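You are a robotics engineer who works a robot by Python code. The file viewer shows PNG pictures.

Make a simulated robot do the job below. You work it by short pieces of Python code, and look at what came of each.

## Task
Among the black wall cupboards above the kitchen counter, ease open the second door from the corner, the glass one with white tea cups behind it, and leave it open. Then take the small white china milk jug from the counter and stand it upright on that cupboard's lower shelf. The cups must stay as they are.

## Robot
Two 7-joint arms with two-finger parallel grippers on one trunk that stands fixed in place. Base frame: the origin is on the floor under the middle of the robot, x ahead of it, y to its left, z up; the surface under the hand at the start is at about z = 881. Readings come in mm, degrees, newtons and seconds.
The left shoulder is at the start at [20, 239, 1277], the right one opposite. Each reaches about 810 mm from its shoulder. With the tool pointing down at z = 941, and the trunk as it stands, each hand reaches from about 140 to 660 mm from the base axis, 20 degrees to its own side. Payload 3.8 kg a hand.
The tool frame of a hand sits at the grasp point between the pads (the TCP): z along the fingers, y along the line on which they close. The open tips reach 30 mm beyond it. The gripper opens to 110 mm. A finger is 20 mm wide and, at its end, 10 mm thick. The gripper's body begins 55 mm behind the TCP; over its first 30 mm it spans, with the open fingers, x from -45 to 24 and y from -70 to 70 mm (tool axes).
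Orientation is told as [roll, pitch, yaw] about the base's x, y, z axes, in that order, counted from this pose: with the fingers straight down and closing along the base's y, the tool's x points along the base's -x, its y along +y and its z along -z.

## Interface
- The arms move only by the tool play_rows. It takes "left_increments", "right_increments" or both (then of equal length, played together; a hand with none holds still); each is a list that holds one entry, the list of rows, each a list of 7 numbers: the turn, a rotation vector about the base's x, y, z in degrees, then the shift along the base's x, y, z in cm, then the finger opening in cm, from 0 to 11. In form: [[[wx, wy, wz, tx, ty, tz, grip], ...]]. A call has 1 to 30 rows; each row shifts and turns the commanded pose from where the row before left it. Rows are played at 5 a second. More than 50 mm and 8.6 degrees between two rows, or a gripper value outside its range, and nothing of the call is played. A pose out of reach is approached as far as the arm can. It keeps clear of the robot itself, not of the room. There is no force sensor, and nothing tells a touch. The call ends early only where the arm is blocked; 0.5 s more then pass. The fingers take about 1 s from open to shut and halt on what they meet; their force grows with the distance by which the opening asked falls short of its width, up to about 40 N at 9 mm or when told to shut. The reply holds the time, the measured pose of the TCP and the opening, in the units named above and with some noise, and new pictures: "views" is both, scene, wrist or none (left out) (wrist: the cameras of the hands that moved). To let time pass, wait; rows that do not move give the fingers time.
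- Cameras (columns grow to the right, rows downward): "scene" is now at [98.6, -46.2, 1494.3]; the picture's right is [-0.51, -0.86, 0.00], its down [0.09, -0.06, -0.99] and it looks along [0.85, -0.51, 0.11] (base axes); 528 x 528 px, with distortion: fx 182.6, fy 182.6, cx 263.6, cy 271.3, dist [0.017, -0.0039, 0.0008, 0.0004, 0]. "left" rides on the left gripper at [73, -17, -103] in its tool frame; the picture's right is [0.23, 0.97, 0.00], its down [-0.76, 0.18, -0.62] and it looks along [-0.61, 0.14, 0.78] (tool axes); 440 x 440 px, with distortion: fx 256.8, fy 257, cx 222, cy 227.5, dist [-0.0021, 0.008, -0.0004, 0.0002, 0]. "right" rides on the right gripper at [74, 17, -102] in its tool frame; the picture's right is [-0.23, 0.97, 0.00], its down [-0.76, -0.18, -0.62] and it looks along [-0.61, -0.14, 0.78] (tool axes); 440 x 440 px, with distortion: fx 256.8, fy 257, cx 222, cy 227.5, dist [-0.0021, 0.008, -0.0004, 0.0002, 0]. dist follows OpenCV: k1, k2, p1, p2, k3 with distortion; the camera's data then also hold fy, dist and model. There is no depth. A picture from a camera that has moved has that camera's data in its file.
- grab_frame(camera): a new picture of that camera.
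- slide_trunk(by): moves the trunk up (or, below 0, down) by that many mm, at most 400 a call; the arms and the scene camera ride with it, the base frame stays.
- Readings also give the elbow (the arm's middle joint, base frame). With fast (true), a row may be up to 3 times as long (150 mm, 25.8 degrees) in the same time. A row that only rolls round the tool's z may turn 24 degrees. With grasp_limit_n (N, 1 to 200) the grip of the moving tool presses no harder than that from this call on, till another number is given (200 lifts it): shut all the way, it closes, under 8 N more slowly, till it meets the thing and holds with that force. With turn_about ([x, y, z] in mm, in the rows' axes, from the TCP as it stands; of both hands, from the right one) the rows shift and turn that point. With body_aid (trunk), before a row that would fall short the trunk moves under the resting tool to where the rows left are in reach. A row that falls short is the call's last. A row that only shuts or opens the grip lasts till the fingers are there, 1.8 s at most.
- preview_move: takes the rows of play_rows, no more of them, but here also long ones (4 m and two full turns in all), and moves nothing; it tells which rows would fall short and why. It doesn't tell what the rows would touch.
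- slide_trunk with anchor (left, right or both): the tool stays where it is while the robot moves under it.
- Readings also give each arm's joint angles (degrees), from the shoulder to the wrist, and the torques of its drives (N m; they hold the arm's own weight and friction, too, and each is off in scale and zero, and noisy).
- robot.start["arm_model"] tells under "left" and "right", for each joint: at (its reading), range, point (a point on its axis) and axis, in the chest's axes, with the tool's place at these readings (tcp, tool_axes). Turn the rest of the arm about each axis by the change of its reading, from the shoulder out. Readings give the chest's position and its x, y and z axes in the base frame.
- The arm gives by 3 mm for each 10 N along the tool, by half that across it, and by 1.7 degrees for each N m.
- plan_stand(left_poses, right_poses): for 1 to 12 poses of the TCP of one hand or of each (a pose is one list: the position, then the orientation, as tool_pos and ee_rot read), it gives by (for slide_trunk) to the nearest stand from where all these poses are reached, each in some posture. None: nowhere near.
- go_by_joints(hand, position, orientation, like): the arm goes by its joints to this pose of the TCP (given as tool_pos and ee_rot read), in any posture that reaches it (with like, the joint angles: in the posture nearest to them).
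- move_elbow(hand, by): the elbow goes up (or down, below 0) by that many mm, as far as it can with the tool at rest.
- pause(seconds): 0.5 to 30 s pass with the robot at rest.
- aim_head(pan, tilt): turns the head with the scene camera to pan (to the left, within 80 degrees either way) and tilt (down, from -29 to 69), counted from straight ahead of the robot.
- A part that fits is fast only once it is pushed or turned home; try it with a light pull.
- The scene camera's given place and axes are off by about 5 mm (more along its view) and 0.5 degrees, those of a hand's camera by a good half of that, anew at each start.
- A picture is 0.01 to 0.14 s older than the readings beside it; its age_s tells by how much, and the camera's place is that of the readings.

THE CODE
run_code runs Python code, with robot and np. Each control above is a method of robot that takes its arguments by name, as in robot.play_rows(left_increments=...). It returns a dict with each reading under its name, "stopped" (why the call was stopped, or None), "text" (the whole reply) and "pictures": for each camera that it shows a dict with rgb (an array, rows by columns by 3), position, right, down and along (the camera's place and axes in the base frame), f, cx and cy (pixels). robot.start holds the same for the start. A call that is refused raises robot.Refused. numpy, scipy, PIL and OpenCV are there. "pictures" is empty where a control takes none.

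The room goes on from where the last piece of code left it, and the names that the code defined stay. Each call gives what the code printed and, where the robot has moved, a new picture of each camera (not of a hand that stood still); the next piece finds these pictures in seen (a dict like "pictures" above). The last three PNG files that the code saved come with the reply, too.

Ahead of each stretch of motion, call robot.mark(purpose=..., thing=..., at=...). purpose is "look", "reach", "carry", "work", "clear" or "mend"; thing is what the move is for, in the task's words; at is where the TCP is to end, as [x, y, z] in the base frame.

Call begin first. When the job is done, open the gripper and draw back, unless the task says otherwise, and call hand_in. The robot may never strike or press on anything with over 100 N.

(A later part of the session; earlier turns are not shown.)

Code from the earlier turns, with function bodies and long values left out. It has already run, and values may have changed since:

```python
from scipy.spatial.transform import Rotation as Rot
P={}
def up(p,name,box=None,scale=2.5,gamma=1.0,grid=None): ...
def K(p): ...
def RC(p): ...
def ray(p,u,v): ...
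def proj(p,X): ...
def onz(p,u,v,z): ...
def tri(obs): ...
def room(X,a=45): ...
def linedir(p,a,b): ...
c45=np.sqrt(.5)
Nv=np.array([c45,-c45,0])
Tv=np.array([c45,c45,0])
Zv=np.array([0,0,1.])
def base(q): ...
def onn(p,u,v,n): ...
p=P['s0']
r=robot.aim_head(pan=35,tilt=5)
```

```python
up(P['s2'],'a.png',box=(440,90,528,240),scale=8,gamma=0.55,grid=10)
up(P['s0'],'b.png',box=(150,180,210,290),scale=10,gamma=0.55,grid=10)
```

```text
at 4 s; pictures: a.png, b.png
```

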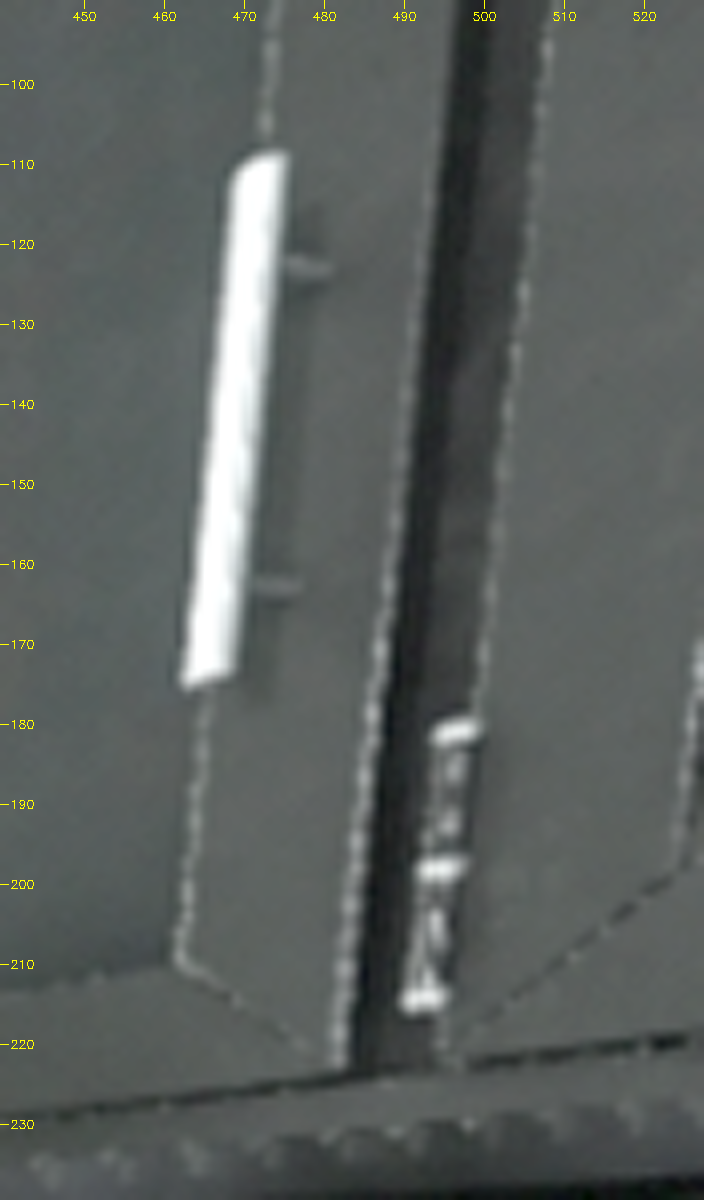

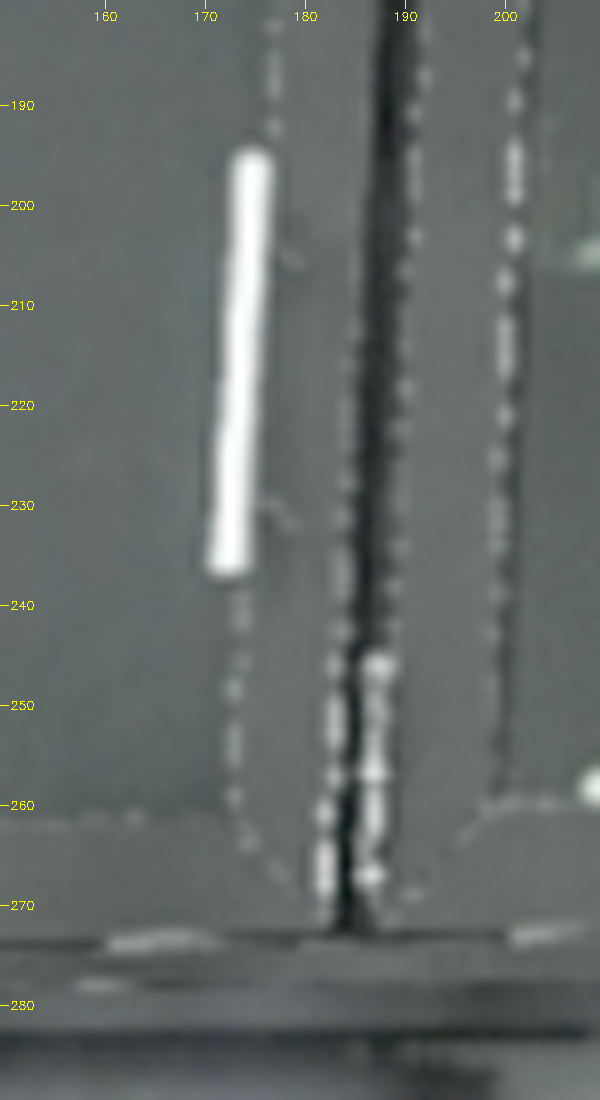

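```python
for nm,a,b in [('h top',(174.8,194.8),(472.2,109.8)),('h bot',(172.4,236.6),(465.3,174.6)),('post up',(179.3,205.8),(480.8,123.2)),('post low',(178.8,232),(477,163)),('hinge t',(187.3,246),(496.4,181)),('hinge m',(186.7,256.8),(494.5,198)),('hinge b',(186.5,267),(492.5,214.3))]:
    X,e=tri([(P['s0'],*a),(P['s2'],*b)]);print(nm,room(X),e)
q=onn(P['s2'],477,163,712);print('post base',q)
o,d=ray(P['s2'],466.6,162.5); X=o+d*(q[1]-o@Tv)/(d@Tv); print('bar at same t',room(X))
for u in (463.5,469.8):
    o,d=ray(P['s2'],u,162.5); X=o+d*(q[1]-o@Tv)/(d@Tv); print(room(X))
print('door1 LR',onn(P['s2'],481.7,223,712),'inner',onn(P['s2'],462,209.5,712),'door2 LL',onn(P['s2'],494.5,222.5,712), 'hinge',onn(P['s2'],494.5,198,708))

AM=robot.start['arm_model']
def fk(h,q,chest_z,allpts=False):
    m=AM[h];Rm=np.eye(3);tm=np.zeros(3);pts=[]
    for i in range(7):
        a=np.array(m['axis'][i]);a=a/np.linalg.norm(a);p=np.array(m['point'][i])
        pts.append(Rm@p+tm+[0,0,chest_z])
        Ri=Rot.from_rotvec(a*np.radians(q[i]-m['at'][i])).as_matrix()
        tm=Rm@(p-Ri@p)+tm;Rm=Rm@Ri
    pos=Rm@np.array(m['tcp'])+tm+[0,0,chest_z];R=Rm@np.array(m['tool_axes']).T
    return (pos,R,pts) if allpts else (pos,R)
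R0=np.diag([-1.,1,-1])
def rpy2R(e): return Rot.from_euler('xyz',e,degrees=True).as_matrix()@R0
def R2rpy(R): return Rot.from_matrix(R@R0.T).as_euler('xyz',degrees=True)
def handR(yaw,pitch,cam_up=True,roll=0):
    # yaw in the room frame (from wall normal toward left), pitch up positive
    y,p=np.radians(yaw),np.radians(pitch)
    h=np.cos(y)*Nv+np.sin(y)*Tv
    z=np.cos(p)*h+np.sin(p)*Zv; x=-np.sin(p)*h+np.cos(p)*Zv
    if not cam_up: x=-x
    R=np.array([x,np.cross(z,x),z]).T
    return R@Rot.from_euler('z',roll,degrees=True).as_matrix()
from scipy.optimize import least_squares
def ik(h,pos,R,q0,cz,w=0.02,margin=3):
    rg=np.array(AM[h]['range']);lo,hi=rg[:,0]+margin,rg[:,1]-margin
    q0=np.clip(q0,lo+1e-3,hi-1e-3)
    def f(q):
        p,Rq=fk(h,q,cz)
        return np.r_[p-pos,np.degrees(Rot.from_matrix(Rq@R.T).as_rotvec())*3,w*(q-q0)]
    s=least_squares(f,q0,bounds=(lo,hi),max_nfev=60)
    return s.x,np.linalg.norm(s.fun[:3]),np.linalg.norm(s.fun[3:6])/3
print(fk('right',AM['right']['at'],1277.5))
```

```text
h top [ 670.04  534.8  1863.76] [2.2, 2.2]
h bot [ 673.67  538.76 1699.78] [1.9, 1.9]
post up [ 678.9   519.45 1821.52] [2.5, 2.5]
post low [ 693.67  528.35 1725.26] [0.1, 0.1]
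hinge t [ 690.06  484.29 1663.54] [2.4, 2.4]
hinge m [ 688.53  483.54 1621.77] [2.3, 2.3]
hinge b [ 697.8   489.3  1583.82] [3.0, 3.0]
post base [ 712.    539.95 1732.01]
bar at same t [ 676.14  539.95 1730.51]
[ 665.66  539.95 1729.68]
[ 687.03  539.95 1731.36]
door1 LR [ 712.    516.7  1563.85] inner [ 712.    563.95 1611.31] door2 LL [ 712.    491.62 1560.91] hinge [ 708.    494.4  1623.67]
(array([ 465.9, -239. , 1275.8]), array([[-1.,  0.,  0.],
       [ 0.,  1.,  0.],
       [-0.,  0., -1.]]))
at 4 s; pictures: none, as the robot has not moved
```

```python
HINGE=np.array([706.,495.]);BAR0=np.array([677.,18.])
def doorpt(p0,th,hinge=None):
    h=HINGE if hinge is None else hinge
    c,s=np.cos(np.radians(-th)),np.sin(np.radians(-th));d=np.array(p0)-h
    return h+np.array([c*d[0]-s*d[1],s*d[0]+c*d[1]])
print(doorpt(BAR0,80))
rng=np.random.default_rng(0)
rg=np.array(AM['right']['range'])
import time;t0=time.time()
for th in (50,60,70,75,80):
    for phi in (50,70,90,100):
        out=[]
        for pitch in (10,25,40):
            R=handR(phi-th,pitch);b=base([*doorpt(BAR0,th),1765]);pos=b-10*R[:,2]
            best=None
            for k in range(3):
                q0=np.array([110,-10,-70,50,0,0,0.])+rng.normal(0,1,7)*[20,5,40,15,70,60,70]
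                q,e1,e2=ik('right',pos,R,q0,1473,w=0.005)
                if best is None or e1+3*e2<best[1]+3*best[2]: best=(q,e1,e2)
                if e1+3*e2<1: break
            out.append(f"p{pitch}:{best[1]:.0f}/{best[2]:.0f} {np.round(best[0]).astype(int) if best[1]<1 else ''}")
        print(th,phi,*out)
print(time.time()-t0)
```

```text
[231.21 440.73]
50 50 p10:0/0 [ 166   -1 -117   98   74 -112  -77] p25:0/0 [ 79 -20 -40 106 105 100   7] p40:0/0 [  93    3  -62  111  -57 -112 -157]
50 70 p10:0/0 [ 167   11 -111  112 -114  100  104] p25:0/0 [ 88  -5 -46 118 136 112  19] p40:0/0 [ 167    5 -126  122   38 -110  -60]
50 90 p10:0/0 [ 167   24 -109  122   57  -83  -76] p25:0/0 [ 102   15  -54  128   -5 -112 -128] p40:0/0 [ 61 -20 -28 131 140  69   5]
50 100 p10:0/0 [ 117   26  -57  126 -148  106   69] p25:0/0 [ 167   28 -117  132   33  -80  -62] p40:0/0 [127  33 -88 134  -2 -97 -89]
60 50 p10:6/3  p25:6/4  p40:0/0 [  95  -12  -65   86  -66 -112 -156]
60 70 p10:0/0 [ 157   -7 -107   88   64 -112  -82] p25:0/0 [ 88 -20 -49  95 120 108  23] p40:0/0 [  84  -13  -55  100  -64  -97 -153]
60 90 p10:0/0 [ 157    5 -103  103 -122   98  102] p25:0/0 [ 167   -1 -118  109   52  -94  -63] p40:0/0 [  84   -6  -54  112  -48  -93 -145]
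60 100 p10:0/0 [ 167    8 -112  110 -119   81  108] p25:0/0 [ 152   10 -104  115 -145   98  108] p40:0/0 [  74  -11  -45  117  -46  -80 -149]
70 50 p10:42/22  p25:32/16  p40:16/7 
70 70 p10:16/8  p25:13/7  p40:12/7 
70 90 p10:0/0 [ 152  -15 -106   75   58 -102  -85] p25:0/0 [100 -20 -60  82 143 109  45] p40:0/0 [ 147  -15 -115   85 -152  110  102]
70 100 p10:0/0 [ 143   -7  -94   84 -136  103   91] p25:0/0 [ 143   -7 -101   90   31 -105  -83] p40:0/0 [ 120   -5  -88   93  -12 -109 -104]
75 50 p10:60/30  p25:49/23  p40:37/14 
75 70 p10:37/16  p25:27/14  p40:19/7 
75 90 p10:11/4  p25:5/2  p40:0/0 [110 -20 -80  68 149 106  62]
75 100 p10:0/0 [ 151  -20 -108   67 -122   94   93] p25:0/0 [ 115  -18  -75   74  -11 -108 -114] p40:0/0 [ 142  -19 -113   77   23 -104  -79]
80 50 p10:79/38  p25:74/29  p40:61/22 
80 70 p10:63/24  p25:55/20  p40:43/15 
80 90 p10:35/13  p25:29/10  p40:21/8 
80 100 p10:20/7  p25:15/5  p40:9/3 
13.19361162185669
at 4 s; pictures: none, as the robot has not moved
```

```python
def sols(h,pos,R,cz,n=14,elbow_ref=None):
    res=[]
    for k in range(n):
        q0=np.array([80,25,-50,80,0,0,0.])+np.r_[0,0,0,0,rng.uniform(-160,160),rng.uniform(-80,80),rng.uniform(-170,170)]
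        if elbow_ref is not None: q0[:4]=elbow_ref
        q,e1,e2=ik(h,pos,R,q0,cz,w=0.0001)
        if e1<1 and e2<.5:
            q0[4:]=q[4:];q,e1,e2=ik(h,pos,R,q0,cz,w=0.02)
            if e1<1 and all(np.abs(q-x).max()>25 for x in res): res.append(q)
    return res
keys=[('pre',base([600,8,1745]),handR(8,12)),('grasp',base([667,17,1763]),handR(8,12)),('pull40',base([368,147,1763]),handR(10,12)),
('push45',base([380,130,1700]),handR(50,12)),('push85',base([228,410,1700]),handR(70,12)),('jug',base([630,-265,935]),handR(-10,-20)),('lift',base([560,-200,1300]),handR(-10,-20)),('front',base([620,50,1660]),handR(10,-20)),('shelf',base([800,75,1630]),handR(10,-20))]
for nm,pos,R in keys:
    for q in sols('right',pos,R,1468,n=8):
        _,_,pts=fk('right',q,1468,True)
        print(nm,np.round(q).astype(int),'elbow room',np.round(room(pts[3])))
```

```text
pre [ 74  19   1 121 161  94  -1] elbow room [ 470.  -17. 1411.]
pre [  83   51  -27  120    3  -99 -146] elbow room [ 506. -174. 1467.]
pre [ 75   9   7 120 -25 -90 169] elbow room [ 442.   31. 1412.]
grasp [ 78   9  12 106 -23 -77 169] elbow room [ 447.   29. 1429.]
grasp [ 126   65  -87  106 -161   80   62] elbow room [ 473. -262. 1565.]
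grasp [ 77  16   6 106 161  80  -3] elbow room [ 466.   -4. 1425.]
grasp [  88   54  -35  106    6  -85 -141] elbow room [ 504. -190. 1486.]
pull40 [ 85 -14 -28 118 123 112  -3] elbow room [ 338.  130. 1467.]
push85 [ 119    7  -83  102 -161   73   90] elbow room [ 387.   38. 1629.]
push85 [ 100    1  -64  102    8  -78 -111] elbow room [ 391.   84. 1536.]
jug [  9  59 -78  68 149  67 157] elbow room [ 393. -315. 1281.]
jug [ 16  60 -90  68 -27 -69 -20] elbow room [ 406. -304. 1287.]
front [  99   55  -50  110 -146  112   52] elbow room [ 501. -190. 1519.]
front [  99   55  -50  110   34 -112 -128] elbow room [ 501. -190. 1519.]
front [  78    3    9  110  -34 -112  168] elbow room [ 424.   58. 1429.]
shelf [  93   47  -47   73 -156   81   38] elbow room [ 505. -147. 1498.]
shelf [ 80  16  10  73 161  83   2] elbow room [ 468.   -3. 1444.]
shelf [  91   47  -45   73   23  -81 -143] elbow room [ 506. -144. 1495.]
at 4 s; pictures: none, as the robot has not moved
```

```python
q_s=np.array(AM['right']['at'])
def handpts(pos,R,op=110):
    L=[[x,y,30] for x in(-10,10) for y in(-op/2-12,op/2+12)]+[[x,y,z] for x in(-45,30) for y in(-100,100) for z in(-55,-110)]+[[95,y,z] for y in(-5,40) for z in(-90,-130)]
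    return pos+np.array(L)@R.T
def simjoint(qa,qb,cz,n=12):
    pa,_=fk('right',qa,cz);pb,_=fk('right',qb,cz);u=(pb-pa)/np.linalg.norm(pb-pa)
    for s in np.linspace(0,1,n+1):
        q=qa+(qb-qa)*s;p,R,pts=fk('right',q,cz,True);d=p-pa;tt=np.clip(d@u,0,np.linalg.norm(pb-pa))
        print(round(s,2),np.round(room(p)),'dev',round(np.linalg.norm(d-u*tt)),'max n',round(room(handpts(p,R))[:,0].max()),'wrist',np.round(room(pts[5])),'elb',np.round(room(pts[3])))
pre=base([585,10,1750]);Rpre=handR(5,15)
qB,e1,e2=ik('right',pre,Rpre,np.array([83,51,-27,120,3,-99,-146.]),1468);print(qB,e1,e2)
simjoint(q_s,qB,1468)
def rows_from(poses,p0,R0_,grips):
    rows=[];pp,Rp=np.array(p0,float),R0_
    if np.isscalar(grips): grips=[grips]*len(poses)
    for (p,R),g in zip(poses,grips):
        w=np.degrees(Rot.from_matrix(R@Rp.T).as_rotvec());rows.append([*map(float,w),*map(float,(p-pp)/10),float(g)/10]);pp,Rp=p,R
    return rows
p0=np.array([466,-239.2,1275.6]);Rs=rpy2R([0,0,-0.1])
poses=[fk('right',q_s+(qB-q_s)*s,1277.6) for s in np.linspace(0,1,30)[1:]]
r=robot.preview_move(right_increments=[rows_from(poses,p0,Rs,60)])
print(r)
```

```text
[  84.14   49.93  -29.79  122.06   -2.4  -100.92 -145.62] 0.0006059044456102579 0.00043189042352534033
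0.0 [ 498.  160. 1466.] dev 0 max n 601 wrist [ 498.  160. 1656.] elb [ 498. -109. 1526.]
0.08 [ 460.  212. 1485.] dev 67 max n 581 wrist [ 490.  151. 1662.] elb [ 500. -113. 1521.]
0.17 [ 420.  252. 1527.] dev 135 max n 554 wrist [ 481.  140. 1668.] elb [ 501. -117. 1516.]
0.25 [ 386.  274. 1588.] dev 199 max n 525 wrist [ 473.  128. 1674.] elb [ 502. -121. 1511.]
0.33 [ 367.  277. 1659.] dev 249 max n 499 wrist [ 465.  116. 1679.] elb [ 503. -126. 1506.]
0.42 [ 365.  262. 1729.] dev 277 max n 479 wrist [ 458.  102. 1684.] elb [ 504. -130. 1502.]
0.5 [ 381.  233. 1790.] dev 280 max n 467 wrist [ 450.   88. 1688.] elb [ 505. -135. 1497.]
0.58 [ 412.  195. 1835.] dev 261 max n 484 wrist [ 442.   73. 1692.] elb [ 506. -140. 1492.]
0.67 [ 454.  153. 1859.] dev 223 max n 512 wrist [ 434.   58. 1696.] elb [ 506. -145. 1488.]
0.75 [ 498.  113. 1859.] dev 173 max n 542 wrist [ 427.   42. 1698.] elb [ 506. -150. 1484.]
0.83 [ 539.   75. 1838.] dev 119 max n 580 wrist [ 419.   26. 1700.] elb [ 507. -156. 1479.]
0.92 [ 569.   41. 1800.] dev 61 max n 611 wrist [ 411.   10. 1701.] elb [ 507. -161. 1475.]
1.0 [ 585.   10. 1750.] dev 0 max n 622 wrist [ 402.   -6. 1701.] elb [ 507. -167. 1471.]
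{'stopped': None, 'text': 'every row is in reach', 'every row is in reach': '', 'pictures': {}}
at 4 s; pictures: scene
```

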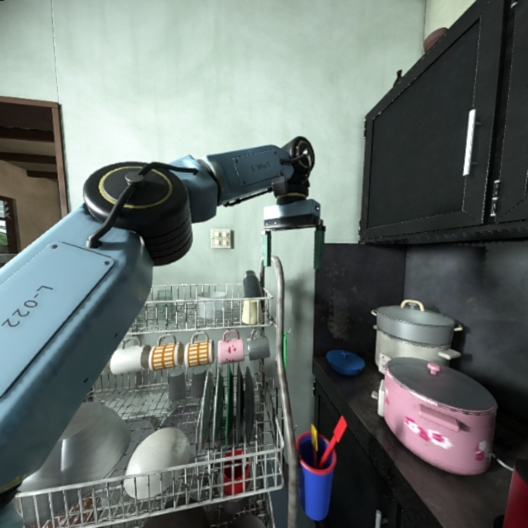

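```python
def show(nm,h,pos,R,cz,n=8,ref=None):
    ss=sols(h,pos,R,cz,n=n,elbow_ref=ref)
    if not ss: print(nm,'none')
    for q in ss:
        _,_,pts=fk(h,q,cz,True)
        print(nm,np.round(q).astype(int),'elbow',np.round(room(pts[3])),'wrist base',np.round(pts[5]))
def barpose(th,yaw,pitch,back=10,z=1770):
    R=handR(yaw,pitch);return base([*doorpt(BAR0,th),z])-back*R[:,2],R
ref=[110,30,-50,70]
show('pre','right',*barpose(0,15,20,90),1277.6,ref=ref)
for th,yaw in[(0,15),(20,15),(35,15),(45,15),(55,15),(60,20),(65,20),(70,20)]:
    show(f'th{th}','right',*barpose(th,yaw,20),1277.6,ref=ref,n=6)
show('push45','right',base([380,130,1650]),handR(45,20),1277.6,ref=ref)
show('push85','right',base([228,410,1650]),handR(70,20),1277.6,ref=ref)
show('jug','right',base([630,-265,935]),handR(-10,-20),1277.6,ref=[10,40,-50,80])
```

```text
pre [104  13   4  92 -15 -83 169] elbow [ 445.    5. 1381.] wrist base [ 264. -334. 1674.]
pre [ 122   49  -50   92 -160   81   32] elbow [ 475. -186. 1413.] wrist base [ 264. -334. 1674.]
pre [ 112   42  -33   92   11  -84 -159] elbow [ 484. -139. 1395.] wrist base [ 264. -334. 1674.]
pre [104   8   8  92 161  81 -16] elbow [ 431.   24. 1385.] wrist base [ 264. -334. 1674.]
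th0 [ 125   44  -55   70 -161   65   29] elbow [ 466. -161. 1434.] wrist base [ 329. -372. 1702.]
th0 [ 121   42  -48   70   16  -66 -154] elbow [ 470. -148. 1428.] wrist base [ 329. -372. 1702.]
th0 [109  12   7  70 -17 -66 169] elbow [ 437.   -3. 1410.] wrist base [ 329. -372. 1702.]
th20 [109  -3   1  91 -31 -87 169] elbow [ 381.   64. 1412.] wrist base [ 242. -231. 1702.]
th20 [ 124   33  -46   91   10  -94 -150] elbow [ 451. -110. 1453.] wrist base [ 242. -231. 1702.]
th20 [110   9 -11  91 161  92   1] elbow [ 420.   18. 1415.] wrist base [ 242. -231. 1702.]
th35 [118   4 -29  89 161 104  14] elbow [ 384.   31. 1450.] wrist base [ 212. -110. 1702.]
th35 [ 139   24  -66   89 -161  104   46] elbow [ 393.  -95. 1517.] wrist base [ 212. -110. 1702.]
th35 [ 129   18  -50   89    4 -107 -147] elbow [ 402.  -44. 1489.] wrist base [ 212. -110. 1702.]
th45 [120  -6 -32  81 154 105  18] elbow [ 332.   67. 1460.] wrist base [ 209.  -26. 1702.]
th45 [ 143   12  -70   81 -161  107   50] elbow [ 343.  -49. 1539.] wrist base [ 209.  -26. 1702.]
th45 [ 142   11  -69   81   18 -107 -131] elbow [ 344.  -45. 1536.] wrist base [ 209.  -26. 1702.]
th55 [ 128  -12  -43   65  -19 -104 -148] elbow [ 283.   72. 1486.] wrist base [ 222.   56. 1702.]
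th55 [ 145   -2  -74   65 -161  104   53] elbow [ 280.    0. 1545.] wrist base [ 222.   56. 1702.]
th55 [ 143   -3  -71   65   15 -105 -129] elbow [ 283.    8. 1539.] wrist base [ 222.   56. 1702.]
th55 [127 -14 -41  65 159 104  30] elbow [ 281.   77. 1482.] wrist base [ 222.   56. 1702.]
th60 [ 131  -15  -47   59  -12 -100 -142] elbow [ 261.   73. 1494.] wrist base [ 226.   82. 1702.]
th60 [129 -18 -41  59 161  99  35] elbow [ 256.   85. 1483.] wrist base [ 226.   82. 1702.]
th60 [ 143   -8  -70   59   16  -99 -127] elbow [ 260.   26. 1535.] wrist base [ 226.   82. 1702.]
th60 [ 144   -8  -73   59 -161   99   55] elbow [ 258.   21. 1539.] wrist base [ 226.   82. 1702.]
th65 [ 146  -17  -74   43 -161   93   55] elbow [ 212.   47. 1529.] wrist base [ 241.  121. 1702.]
th65 [ 143  -18  -69   43   13  -93 -127] elbow [ 215.   54. 1523.] wrist base [ 241.  121. 1702.]
th70 none
push45 [ 102   20  -27  122   14 -105 -146] elbow [ 460.  -15. 1369.] wrist base [ 182. -177. 1585.]
push45 [  93  -20    0  122  -19 -103  169] elbow [ 319.  135. 1325.] wrist base [ 182. -177. 1585.]
push45 [ 93 -19   0 122 161 104 -11] elbow [ 321.  134. 1325.] wrist base [ 182. -177. 1585.]
push45 [ 121   40  -53  122 -148   94   60] elbow [ 468. -135. 1430.] wrist base [ 182. -177. 1585.]
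push85 [ 123    2  -70   83   20  -64 -105] elbow [ 357.   46. 1462.] wrist base [ 289.   53. 1585.]
push85 [ 122    1  -69   83 -160   65   74] elbow [ 357.   50. 1458.] wrist base [ 289.   53. 1585.]
jug [ -2  92 -63 112 -20 -76 -33] elbow [ 421. -374. 1262.] wrist base [ 156. -487. 1000.]
at 4 s; pictures: none, as the robot has not moved
```

```python
for yaw,pit,back,el in[(15,20,100,[121,45,-48,92]),(20,25,100,[112,42,-33,92]),(20,20,100,[130,52,-62,92])]:
    pre,Rpre=barpose(0,yaw,pit,back)
    qB,e1,e2=ik('right',pre,Rpre,np.array([*el,11,-84,-150.]),1277.6);print(qB,e1,e2)
    simjoint(q_s,qB,1277.6,8)
```

```text
[ 118.71   47.97  -45.14   93.76   17.73  -83.5  -150.17] 0.0006828573934203064 0.00045165728040411237
0.0 [ 498.  160. 1276.] dev 0 max n 601 wrist [ 498.  160. 1466.] elb [ 498. -109. 1335.]
0.12 [ 448.  228. 1337.] dev 101 max n 575 wrist [ 493.  141. 1499.] elb [ 497. -116. 1346.]
0.25 [ 403.  265. 1441.] dev 193 max n 540 wrist [ 485.  119. 1531.] elb [ 495. -124. 1357.]
0.38 [ 382.  260. 1567.] dev 248 max n 507 wrist [ 476.   95. 1561.] elb [ 494. -132. 1366.]
0.5 [ 396.  217. 1684.] dev 254 max n 487 wrist [ 466.   69. 1588.] elb [ 491. -141. 1376.]
0.62 [ 440.  153. 1766.] dev 212 max n 506 wrist [ 455.   41. 1613.] elb [ 489. -149. 1385.]
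0.75 [ 501.   87. 1799.] dev 141 max n 550 wrist [ 442.   11. 1635.] elb [ 486. -159. 1393.]
0.88 [ 556.   33. 1785.] dev 70 max n 601 wrist [ 428.  -20. 1654.] elb [ 482. -168. 1400.]
1.0 [ 586.   -6. 1736.] dev 0 max n 634 wrist [ 414.  -53. 1671.] elb [ 479. -178. 1407.]
[ 107.91   47.93  -31.46   97.82   16.7   -77.19 -154.93] 0.0011973743186297389 0.0008717232284079219
0.0 [ 498.  160. 1276.] dev 0 max n 601 wrist [ 498.  160. 1466.] elb [ 498. -109. 1335.]
0.12 [ 445.  226. 1335.] dev 101 max n 574 wrist [ 492.  140. 1497.] elb [ 498. -115. 1341.]
0.25 [ 398.  259. 1438.] dev 193 max n 538 wrist [ 486.  116. 1527.] elb [ 498. -122. 1346.]
0.38 [ 376.  250. 1562.] dev 248 max n 505 wrist [ 478.   90. 1554.] elb [ 497. -130. 1352.]
0.5 [ 390.  203. 1676.] dev 253 max n 485 wrist [ 470.   61. 1579.] elb [ 497. -137. 1356.]
0.62 [ 435.  137. 1756.] dev 211 max n 508 wrist [ 461.   30. 1601.] elb [ 496. -145. 1361.]
0.75 [ 498.   71. 1788.] dev 140 max n 553 wrist [ 451.   -2. 1620.] elb [ 495. -153. 1365.]
0.88 [ 556.   21. 1775.] dev 68 max n 603 wrist [ 441.  -37. 1635.] elb [ 494. -161. 1368.]
1.0 [ 592.  -13. 1728.] dev 0 max n 644 wrist [ 430.  -72. 1647.] elb [ 493. -169. 1372.]
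[ 125.59   54.29  -54.86   93.99   28.19  -77.42 -145.33] 0.0010419866678556468 0.0010986590904126195
0.0 [ 498.  160. 1276.] dev 0 max n 601 wrist [ 498.  160. 1466.] elb [ 498. -109. 1335.]
0.12 [ 450.  221. 1335.] dev 95 max n 577 wrist [ 495.  137. 1500.] elb [ 497. -121. 1349.]
0.25 [ 407.  254. 1437.] dev 182 max n 543 wrist [ 490.  112. 1532.] elb [ 495. -134. 1361.]
0.38 [ 388.  249. 1559.] dev 238 max n 510 wrist [ 483.   85. 1562.] elb [ 492. -147. 1373.]
0.5 [ 402.  210. 1674.] dev 246 max n 488 wrist [ 474.   56. 1589.] elb [ 489. -160. 1383.]
0.62 [ 446.  149. 1757.] dev 208 max n 520 wrist [ 463.   25. 1614.] elb [ 485. -174. 1392.]
0.75 [ 505.   84. 1793.] dev 142 max n 563 wrist [ 450.   -7. 1636.] elb [ 481. -188. 1400.]
0.88 [ 559.   29. 1783.] dev 70 max n 609 wrist [ 436.  -41. 1655.] elb [ 476. -203. 1407.]
1.0 [ 589.  -14. 1736.] dev 0 max n 641 wrist [ 421.  -75. 1671.] elb [ 471. -217. 1412.]
at 4 s; pictures: none, as the robot has not moved
```

```python
def resample(fun,n=None,maxd=45,maxa=8.0,ease=0.0,N=400):
    ss=np.linspace(0,1,N+1);ps=[fun(s) for s in ss]
    c=[0]
    for (a,Ra),(b,Rb) in zip(ps[:-1],ps[1:]):
        c.append(c[-1]+max(np.linalg.norm(b-a)/maxd,np.degrees(Rot.from_matrix(Rb@Ra.T).magnitude())/maxa,1e-9))
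    c=np.array(c)
    if n is None: n=int(np.ceil(c[-1]))+(2 if ease else 0)
    w=np.ones(n)
    if ease and n>=4: w[0]=w[-1]=0.35;w[1]=w[-2]=0.75
    u=np.cumsum(w)/w.sum()
    return [fun(float(np.interp(x*c[-1],c,ss))) for x in u]
def chk(rows):
    a=np.array(rows);return len(rows),round(np.linalg.norm(a[:,:3],axis=1).max(),2),round(np.linalg.norm(a[:,3:6],axis=1).max()*10,1)
pre,Rpre=barpose(0,12,20,100)
qB,e1,e2=ik('right',pre,Rpre,np.array([120,48,-47,93,17,-84,-150.]),1277.6);print(qB)
poses=resample(lambda s:fk('right',q_s+(qB-q_s)*s,1277.6),n=30,ease=1)
rowsR=rows_from(poses,p0,Rs,np.linspace(108,45,30));print(chk(rowsR))
# left: up about the shoulder's y, then out about the vertical
pL=np.array([465.9,239.9,1484.3]);RL=rpy2R([0.1,-0.1,0.1]);shL=np.array([20,239,1277.])
def lf(s):
    Q=Rot.from_euler('z',20*s,degrees=True).as_matrix()@Rot.from_euler('y',-10*s,degrees=True).as_matrix()
    Q2=Rot.from_euler('z',20*s,degrees=True).as_matrix()@Rot.from_euler('y',-14*s,degrees=True).as_matrix()
    w=shL+Q@(pL+[0,0,190]-shL);R=Q2@RL
    return w+190*R[:,2],R
posesL=resample(lf,n=14,ease=1);posesL+= [posesL[-1]]*16
rowsL=rows_from(posesL,pL,RL,110);print(chk(rowsL),room(posesL[-1][0]))
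print(robot.preview_move(right_increments=[rowsR],left_increments=[rowsL])['text'])
# which wrist posture does it end in? (test with a roll at the end, on a coarser path)
ps=resample(lambda s:fk('right',q_s+(qB-q_s)*s,1277.6),n=27)
for sg in(1,-1):
    ex=[(ps[-1][0],ps[-1][1]@Rot.from_euler('z',sg*a,degrees=True).as_matrix()) for a in(70,140,210)]
    print(sg,robot.preview_move(right_increments=[rows_from(ps+ex,p0,Rs,60)])['text'])
```

```text
[ 119.86   47.05  -47.94   93.31   14.89  -85.12 -148.87]
(30, np.float64(8.05), np.float64(34.9))
(30, np.float64(2.03), np.float64(14.1)) [  20.01  561.07 1561.42]
every row is in reach
1 every row is in reach
-1 right hand would fall short: row 28, 29, 30 (row 28: joint 1, 7 at its end (1 is at the shoulder); short by 1.0 mm and 15.0 degrees; another posture of the arm reaches the last pose; with body_aid the robot looks for a place from which the rows are in reach)
at 4 s; pictures: scene
```

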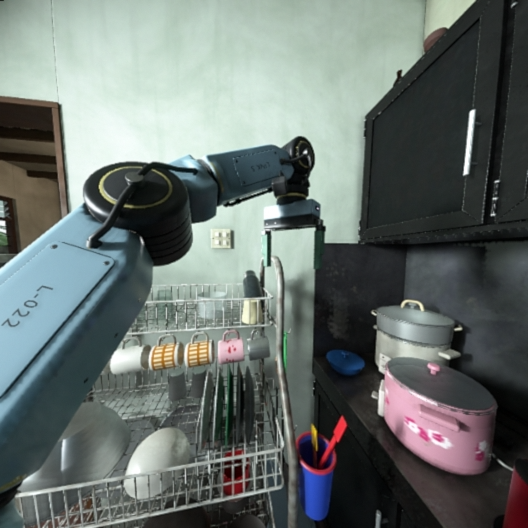

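```python
robot.mark(purpose='look',thing='handle of the glass door',at=[466,-239,1276])
r=robot.aim_head(pan=-42,tilt=-3);P['s3']=r['pictures']['scene']
robot.mark(purpose='reach',thing='handle of the glass door',at=[float(x) for x in pre])
r=robot.play_rows(right_increments=[rowsR],left_increments=[rowsL],views='both')
print(r['text']);last=r
P['s4']=r['pictures']['scene'];P['r4']=r['pictures']['right']
cur=(pre,Rpre)
print(pre,R2rpy(Rpre))
up(P['r4'],'a.png',gamma=0.7,grid=20)
up(P['s3'],'b.png',box=(130,70,330,310),scale=5,gamma=0.55,grid=10)
```

```text
time_s: 11.9
left_tool_pos: [410.8, 382.1, 1563.5]
left_ee_rot: [-0.2, -14.1, 20.3]
left_opening: 110.0
left_joint angles: [159.2, 26.7, -138.7, 43.0, -50.9, 115.3, -157.9]
left_joint torques: [9.82, -5.44, 2.42, -2.63, -0.11, -0.2, -0.04]
left_elbow: [149.5, 364.4, 1547.6]
right_tool_pos: [411.0, -413.0, 1736.4]
right_ee_rot: [179.8, 70.3, -33.1]
right_opening: 44.9
right_joint angles: [146.2, 54.0, -86.6, 93.5, 29.6, -78.2, -131.0]
right_joint torques: [8.93, -9.27, 3.88, -2.39, -0.68, 0.66, 0.06]
right_elbow: [135.0, -481.3, 1453.9]
left joints allow a turn about the tool's z of: [10.0, -330.0]
right joints allow a turn about the tool's z of: [360.0, -50.0]
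trunk travel left (down, up): [-374.0, 196.0]
chest position: [0.4, -0.5, 1278.1]
chest axes: [[1.0, 0.0, -0.0001], [0.0, 1.0, -0.0001], [0.0001, 0.0001, 1.0]]
head pan, tilt: [-42.0, -3.0]
[ 412.63 -414.8  1735.8 ] [180.  70. -33.]
at 12 s; pictures: scene, right, left, a.png, b.png
```

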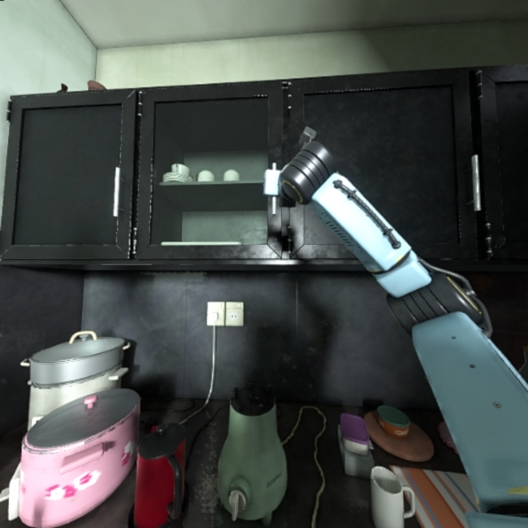

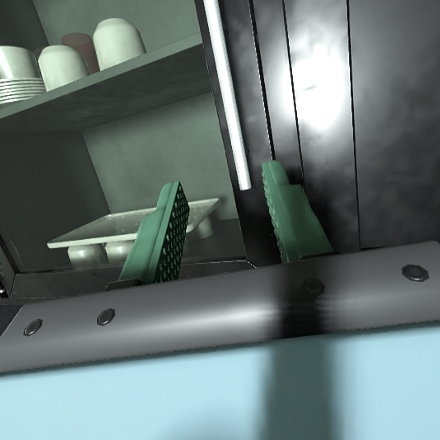

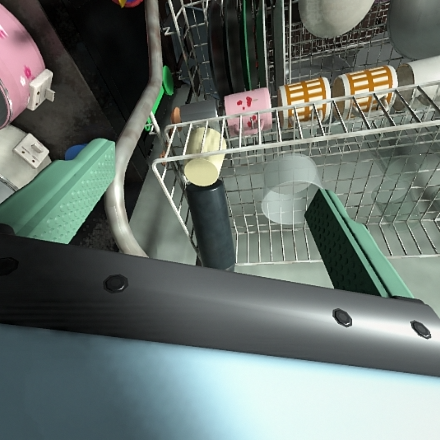

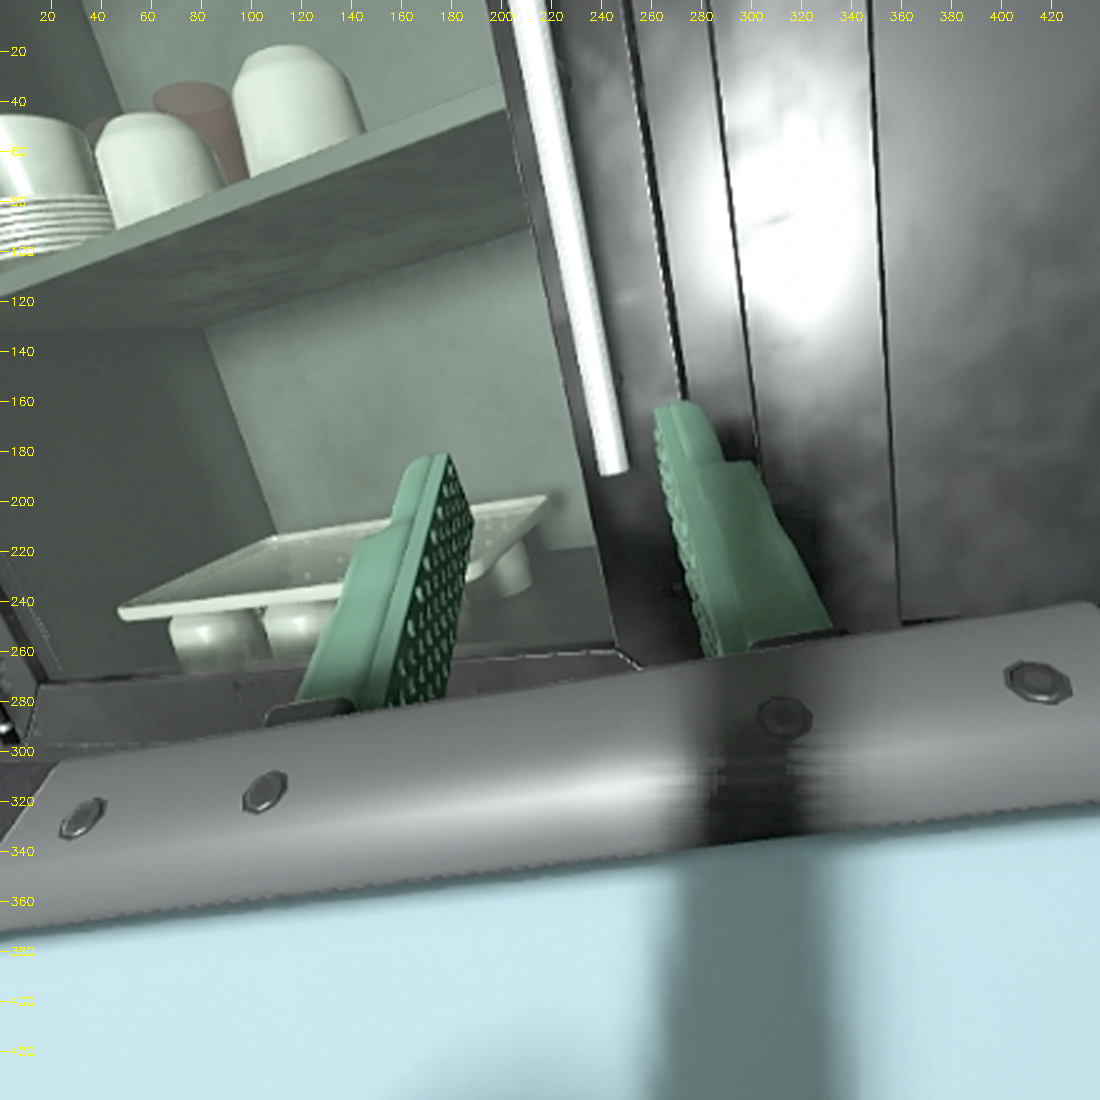

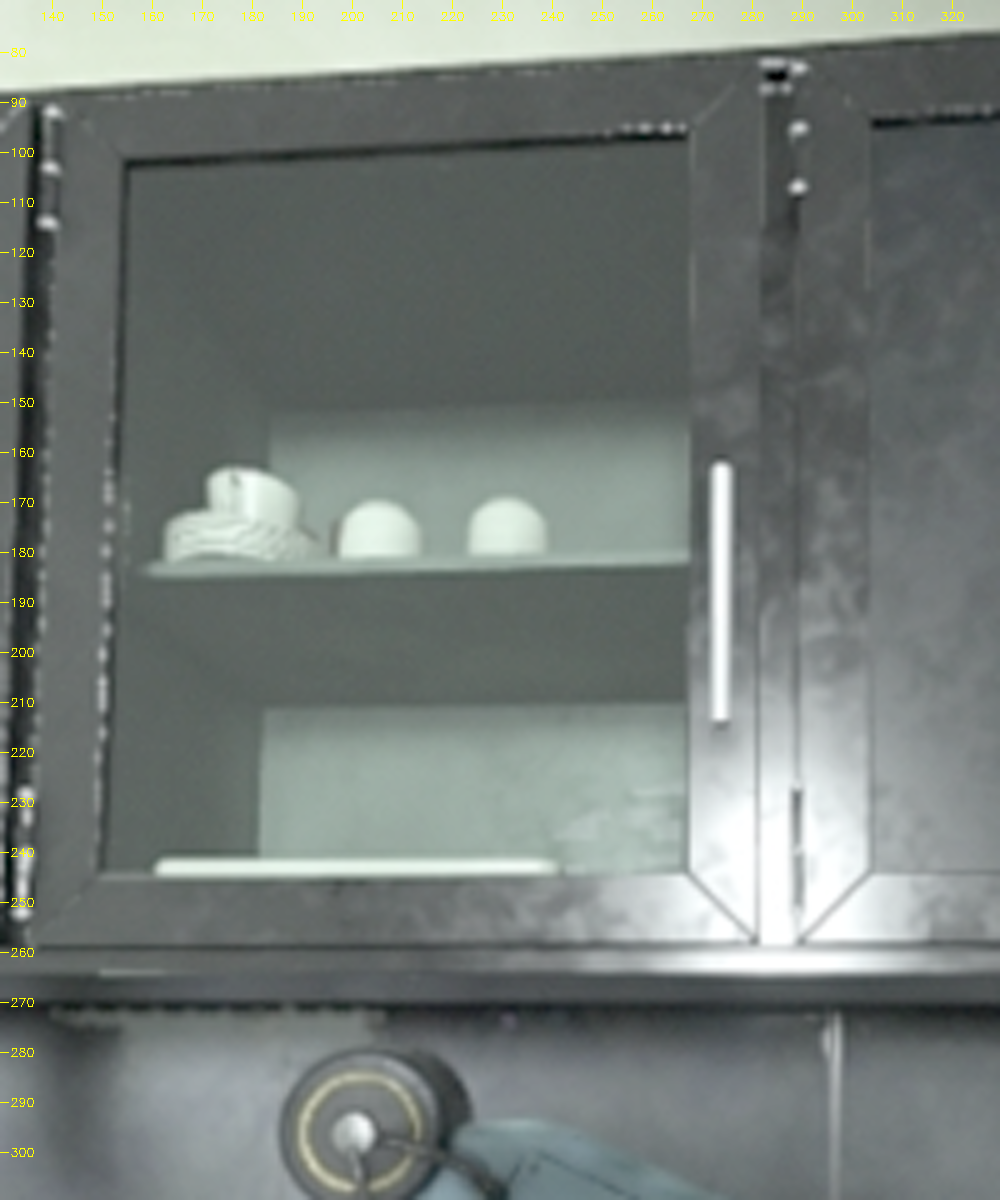

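```python
r4,s3,s0=P['r4'],P['s3'],P['s0']
print(room(r4['position']))
for nm,obs in [('bar bot',[(r4,245,188),(s3,273.6,213.5),(s0,314.5,225)]),
 ('inner LR',[(r4,246,259.5),(s3,267,244),(s0,308,255)]),
 ('inner LL',[(r4,15.5,273),(s3,149.3,244.3),(s0,199.3,259.7)]),
 ('tray FL',[(r4,47.5,244),(s3,160.5,243.3),(s0,208,258.3)]),
 ('back left under shelf',[(r4,81.5,131.5),(s3,182,211.3),(s0,224.5,227.7)]),
 ('hinge mid',[(r4,2,291),(s3,134.2,240),(s0,186.7,256.8),(P['s2'],494.5,198)]),
 ('cup top',[(r4,114,18),(s3,230.7,169),(s0,270.5,185.3)])]:
    X,e=tri(obs);print(nm,room(X),e)
for n in(665,675,685):
    print(n,onn(r4,245,188,n),onn(r4,211.3,2,n),onn(r4,203.6,2,n),onn(r4,219,2,n))
print('door edge',onn(r4,272,155,710),onn(r4,251,5,710),'next door',onn(r4,300,155,710))
up(r4,'a.png',box=(0,160,280,320),scale=5,gamma=0.6,grid=10)
up(P['s4'],'b.png',box=(320,390,480,528),scale=7,gamma=0.8,grid=10)
```

```text
[ 466.83  -44.55 1768.9 ]
bar bot [ 726.08   17.81 1720.08] [0.7, 1.1, 1.6]
inner LR [ 756.94   41.76 1622.22] [0.5, 0.5, 0.6]
inner LL [ 753.02  475.39 1625.35] [3.5, 1.2, 2.5]
tray FL [ 837.79  487.33 1646.54] [2.9, 0.9, 2.2]
back left under shelf [1088.41  531.29 1880.28] [1.1, 2.1, 1.3]
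hinge mid [ 713.75  494.98 1622.97] [20.6, 9.3, 8.7, 2.9]
cup top [ 871.67  201.3  1974.78] [1.5, 2.4, 1.6]
665 [ 665.      3.57 1731.82] [ 665.      2.61 1854.49] [ 665.      7.63 1856.15] [ 665.     -2.34 1852.84]
675 [ 675.      6.   1729.95] [ 675.      4.99 1858.8 ] [ 675.     10.26 1860.55] [ 675.     -0.21 1857.08]
685 [ 685.      8.43 1728.07] [ 685.      7.37 1863.12] [ 685.     12.89 1864.96] [ 685.      1.93 1861.31]
door edge [ 710.    -15.72 1749.16] [ 710.    -16.77 1861.99] next door [ 710.    -39.58 1744.47]
at 12 s; pictures: a.png, b.png
```

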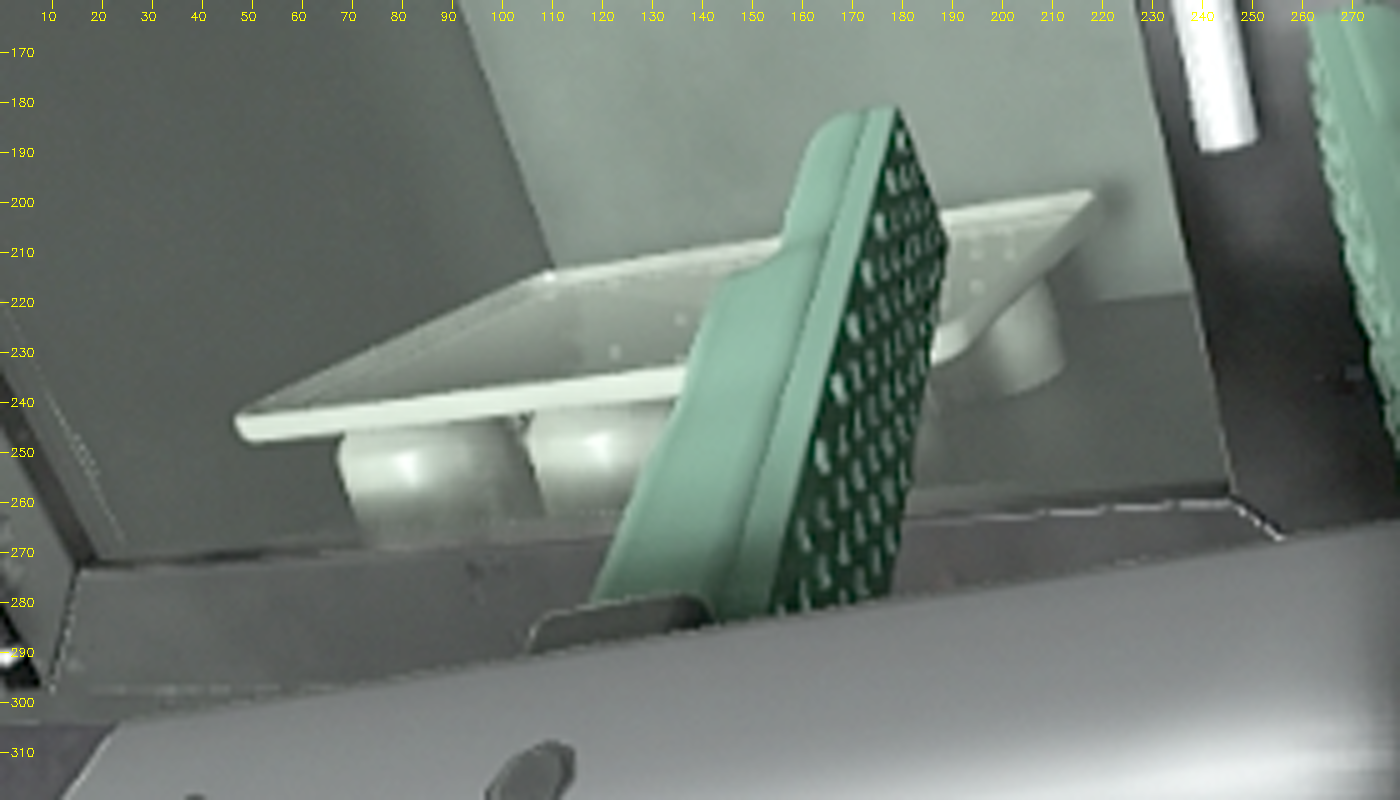

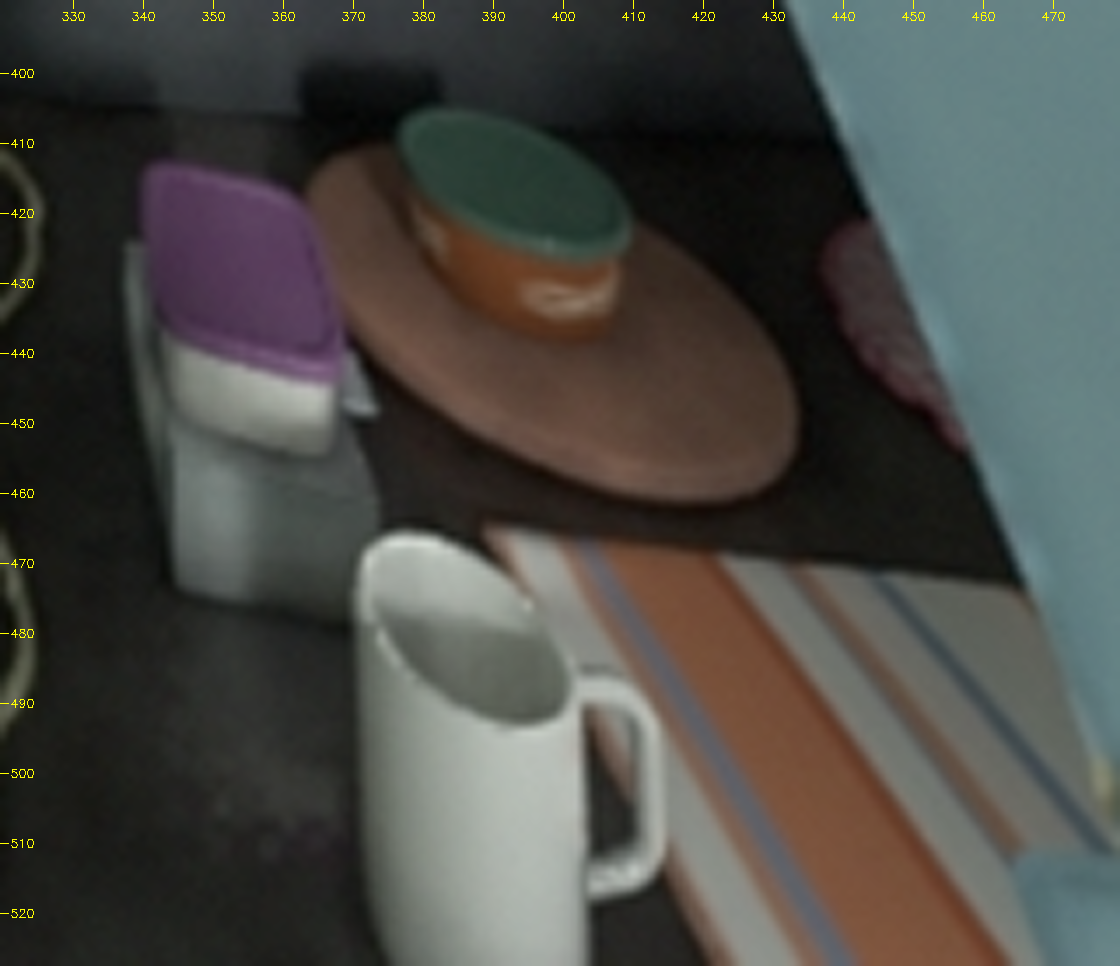

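```python
X,e=tri([(r4,2,291),(s3,134.6,228.3),(s0,187.3,246),(P['s2'],496.4,181)]);print('hinge top',room(X),e)
X,e=tri([(r4,9,298),(s3,136.5,258.7),(s0,187.7,272),(P['s2'],494.5,222.5)]);print('door LL',room(X),e)
for p,u,v in[(s3,134.2,240),(s0,186.7,256.8),(P['s2'],494.5,198),(r4,2,291),(s3,139.7,103)]: print('hinge',onn(p,u,v,750))
print('LR',onn(s3,281,258,755),'edge',onn(r4,272,155,755),onn(r4,251,5,755),'next',onn(r4,300,155,755))
print('bar',onn(s3,273.8,162,722),onn(s3,273.6,213.5,722),onn(r4,245,188,722),onn(r4,211.3,2,722),onn(r4,203.6,2,722),onn(r4,219,2,722))
q=onn(P['s2'],477,163,755);o,d=ray(P['s2'],466.6,162.5); X=o+d*(q[1]-o@Tv)/(d@Tv); print('post',q,'bar',room(X),onn(P['s2'],480.8,123.2,755))
print('shelf floor at back',onn(r4,230,219,1088),'tray BR',onn(r4,218,198,1075),'tray FR',onn(s3,241,243,830),onn(r4,190,228,830))
print('upper shelf front',onn(s3,230,183,790),onn(r4,150,60,790),onn(s3,230,183,820),onn(r4,150,60,820))
HINGE=np.array([749.,524.]);BAR0=np.array([720.,17.])
qn=np.array(last['right_joint angles'])
for z in(1785,):
  for pit in(20,):
    q=qn.copy()
    for th,yaw in[(0,10),(15,10),(30,12),(40,14),(50,16),(55,18),(60,20)]:
        pos,R=barpose(th,yaw,pit,10,z);q,e1,e2=ik('right',pos,R,q,1277.6);_,_,pts=fk('right',q,1277.6,True)
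        print(z,pit,th,np.round(q).astype(int),round(e1),round(e2),np.round(pts[5]),round(np.linalg.norm(pts[5]-pts[1])))
```

```text
hinge top [ 682.91  466.76 1649.89] [42.6, 14.2, 15.5, 13.7]
door LL [ 748.51  518.63 1572.12] [7.3, 1.5, 2.8, 8.4]
hinge [ 750.    530.36 1640.03]
hinge [ 750.    530.72 1637.74]
hinge [ 750.    518.34 1632.84]
hinge [ 750.    538.51 1591.94]
hinge [ 750.    525.92 2166.19]
LR [ 755.     -7.96 1570.59] edge [ 755.    -10.39 1745.5 ] [ 755.    -11.62 1879.22] next [ 755.    -38.66 1739.95]
bar [ 722.     16.94 1900.62] [ 722.     17.98 1719.66] [ 722.     17.41 1721.15] [ 722.     16.18 1879.1 ] [ 722.     22.64 1881.25] [ 722.      9.81 1876.98]
post [ 755.    567.19 1748.2 ] bar [ 716.87  567.19 1746.59] [ 755.    567.62 1859.09]
shelf floor at back [1088.    161.93 1577.29] tray BR [1075.    177.19 1640.78] tray FR [ 830.    149.13 1641.86] [ 830.    147.54 1649.8 ]
upper shelf front [ 790.    186.28 1868.48] [ 790.    119.34 1879.66] [ 820.    193.59 1885.14] [ 820.    134.55 1889.94]
1785 20 0 [ 141   41  -88   54   29  -53 -139] 0 0 [ 367. -389. 1717.] 580
1785 20 15 [ 147   42  -88   78   28  -77 -132] 0 0 [ 293. -280. 1717.] 518
1785 20 30 [ 150   31  -86   84   30  -92 -127] 0 0 [ 245. -160. 1717.] 500
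1785 20 40 [ 151   20  -85   80   31  -97 -124] 0 0 [ 231.  -78. 1717.] 513
1785 20 50 [ 151    6  -85   69   31  -97 -122] 0 0 [ 233.    5. 1717.] 546
1785 20 55 [ 151   -1  -85   61   31  -95 -121] 0 0 [ 238.   43. 1717.] 565
1785 20 60 [ 150   -9  -84   49   31  -90 -121] 0 0 [ 248.   80. 1717.] 588
at 12 s; pictures: none, as the robot has not moved
```

```python
from scipy.spatial.transform import Slerp
def lin(a,b):
    sl=Slerp([0,1],Rot.from_matrix([a[1],b[1]]))
    return lambda s:(a[0]+(b[0]-a[0])*s,sl(float(np.clip(s,0,1))).as_matrix())
def meas(r,h='right'): return np.array(r[h+'_tool_pos']),rpy2R(r[h+'_ee_rot'])
def play(poses,grips,views='both',**kw):
    global cur,last
    rows=rows_from(poses,cur[0],cur[1],grips)
    r=robot.play_rows(right_increments=[rows],views=views,**kw);last=r
    m=meas(r)
    cur=poses[-1] if not r['stopped'] else m
    print(chk(rows),'stopped',r['stopped'],'t',r['time_s'],'room',room(m[0]),'err',room(m[0]-poses[-1][0]),'rot err',np.degrees(Rot.from_matrix(m[1]@poses[-1][1].T).as_rotvec()),'open',r['right_opening'])
    print(' q',r['right_joint angles'],'tau',r['right_joint torques'],'elbow',room(r['right_elbow']))
    return r
def prev(poses,grips=50,start=None):
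    st=cur if start is None else start
    return robot.preview_move(right_increments=[rows_from(poses,st[0],st[1],grips)])['text']
ZB=1792
g=barpose(0,10,20,10,ZB)
robot.mark(purpose='reach',thing='handle of the glass door',at=[float(x) for x in g[0]])
poses=resample(lin(cur,g),maxd=22,ease=1)
r=play(poses,np.linspace(45,40,len(poses)))
P['r5']=r['pictures']['right'];P['s5']=r['pictures']['scene']
up(P['r5'],'a.png',gamma=0.7,grid=20)
```

```text
(9, np.float64(0.28), np.float64(19.1)) stopped None t 14.1 room [ 710.43   14.64 1787.8 ] err [-0.32 -0.73 -0.78] rot err [ 0.    0.24 -0.02] open 40.5
 q [140.8, 39.5, -86.7, 51.6, 28.9, -53.0, -140.8] tau [10.7, -8.7, 2.7, -0.12, -0.6, 0.96, 0.12] elbow [ 430.77 -164.19 1484.3 ]
at 14 s; pictures: scene, right, a.png
```

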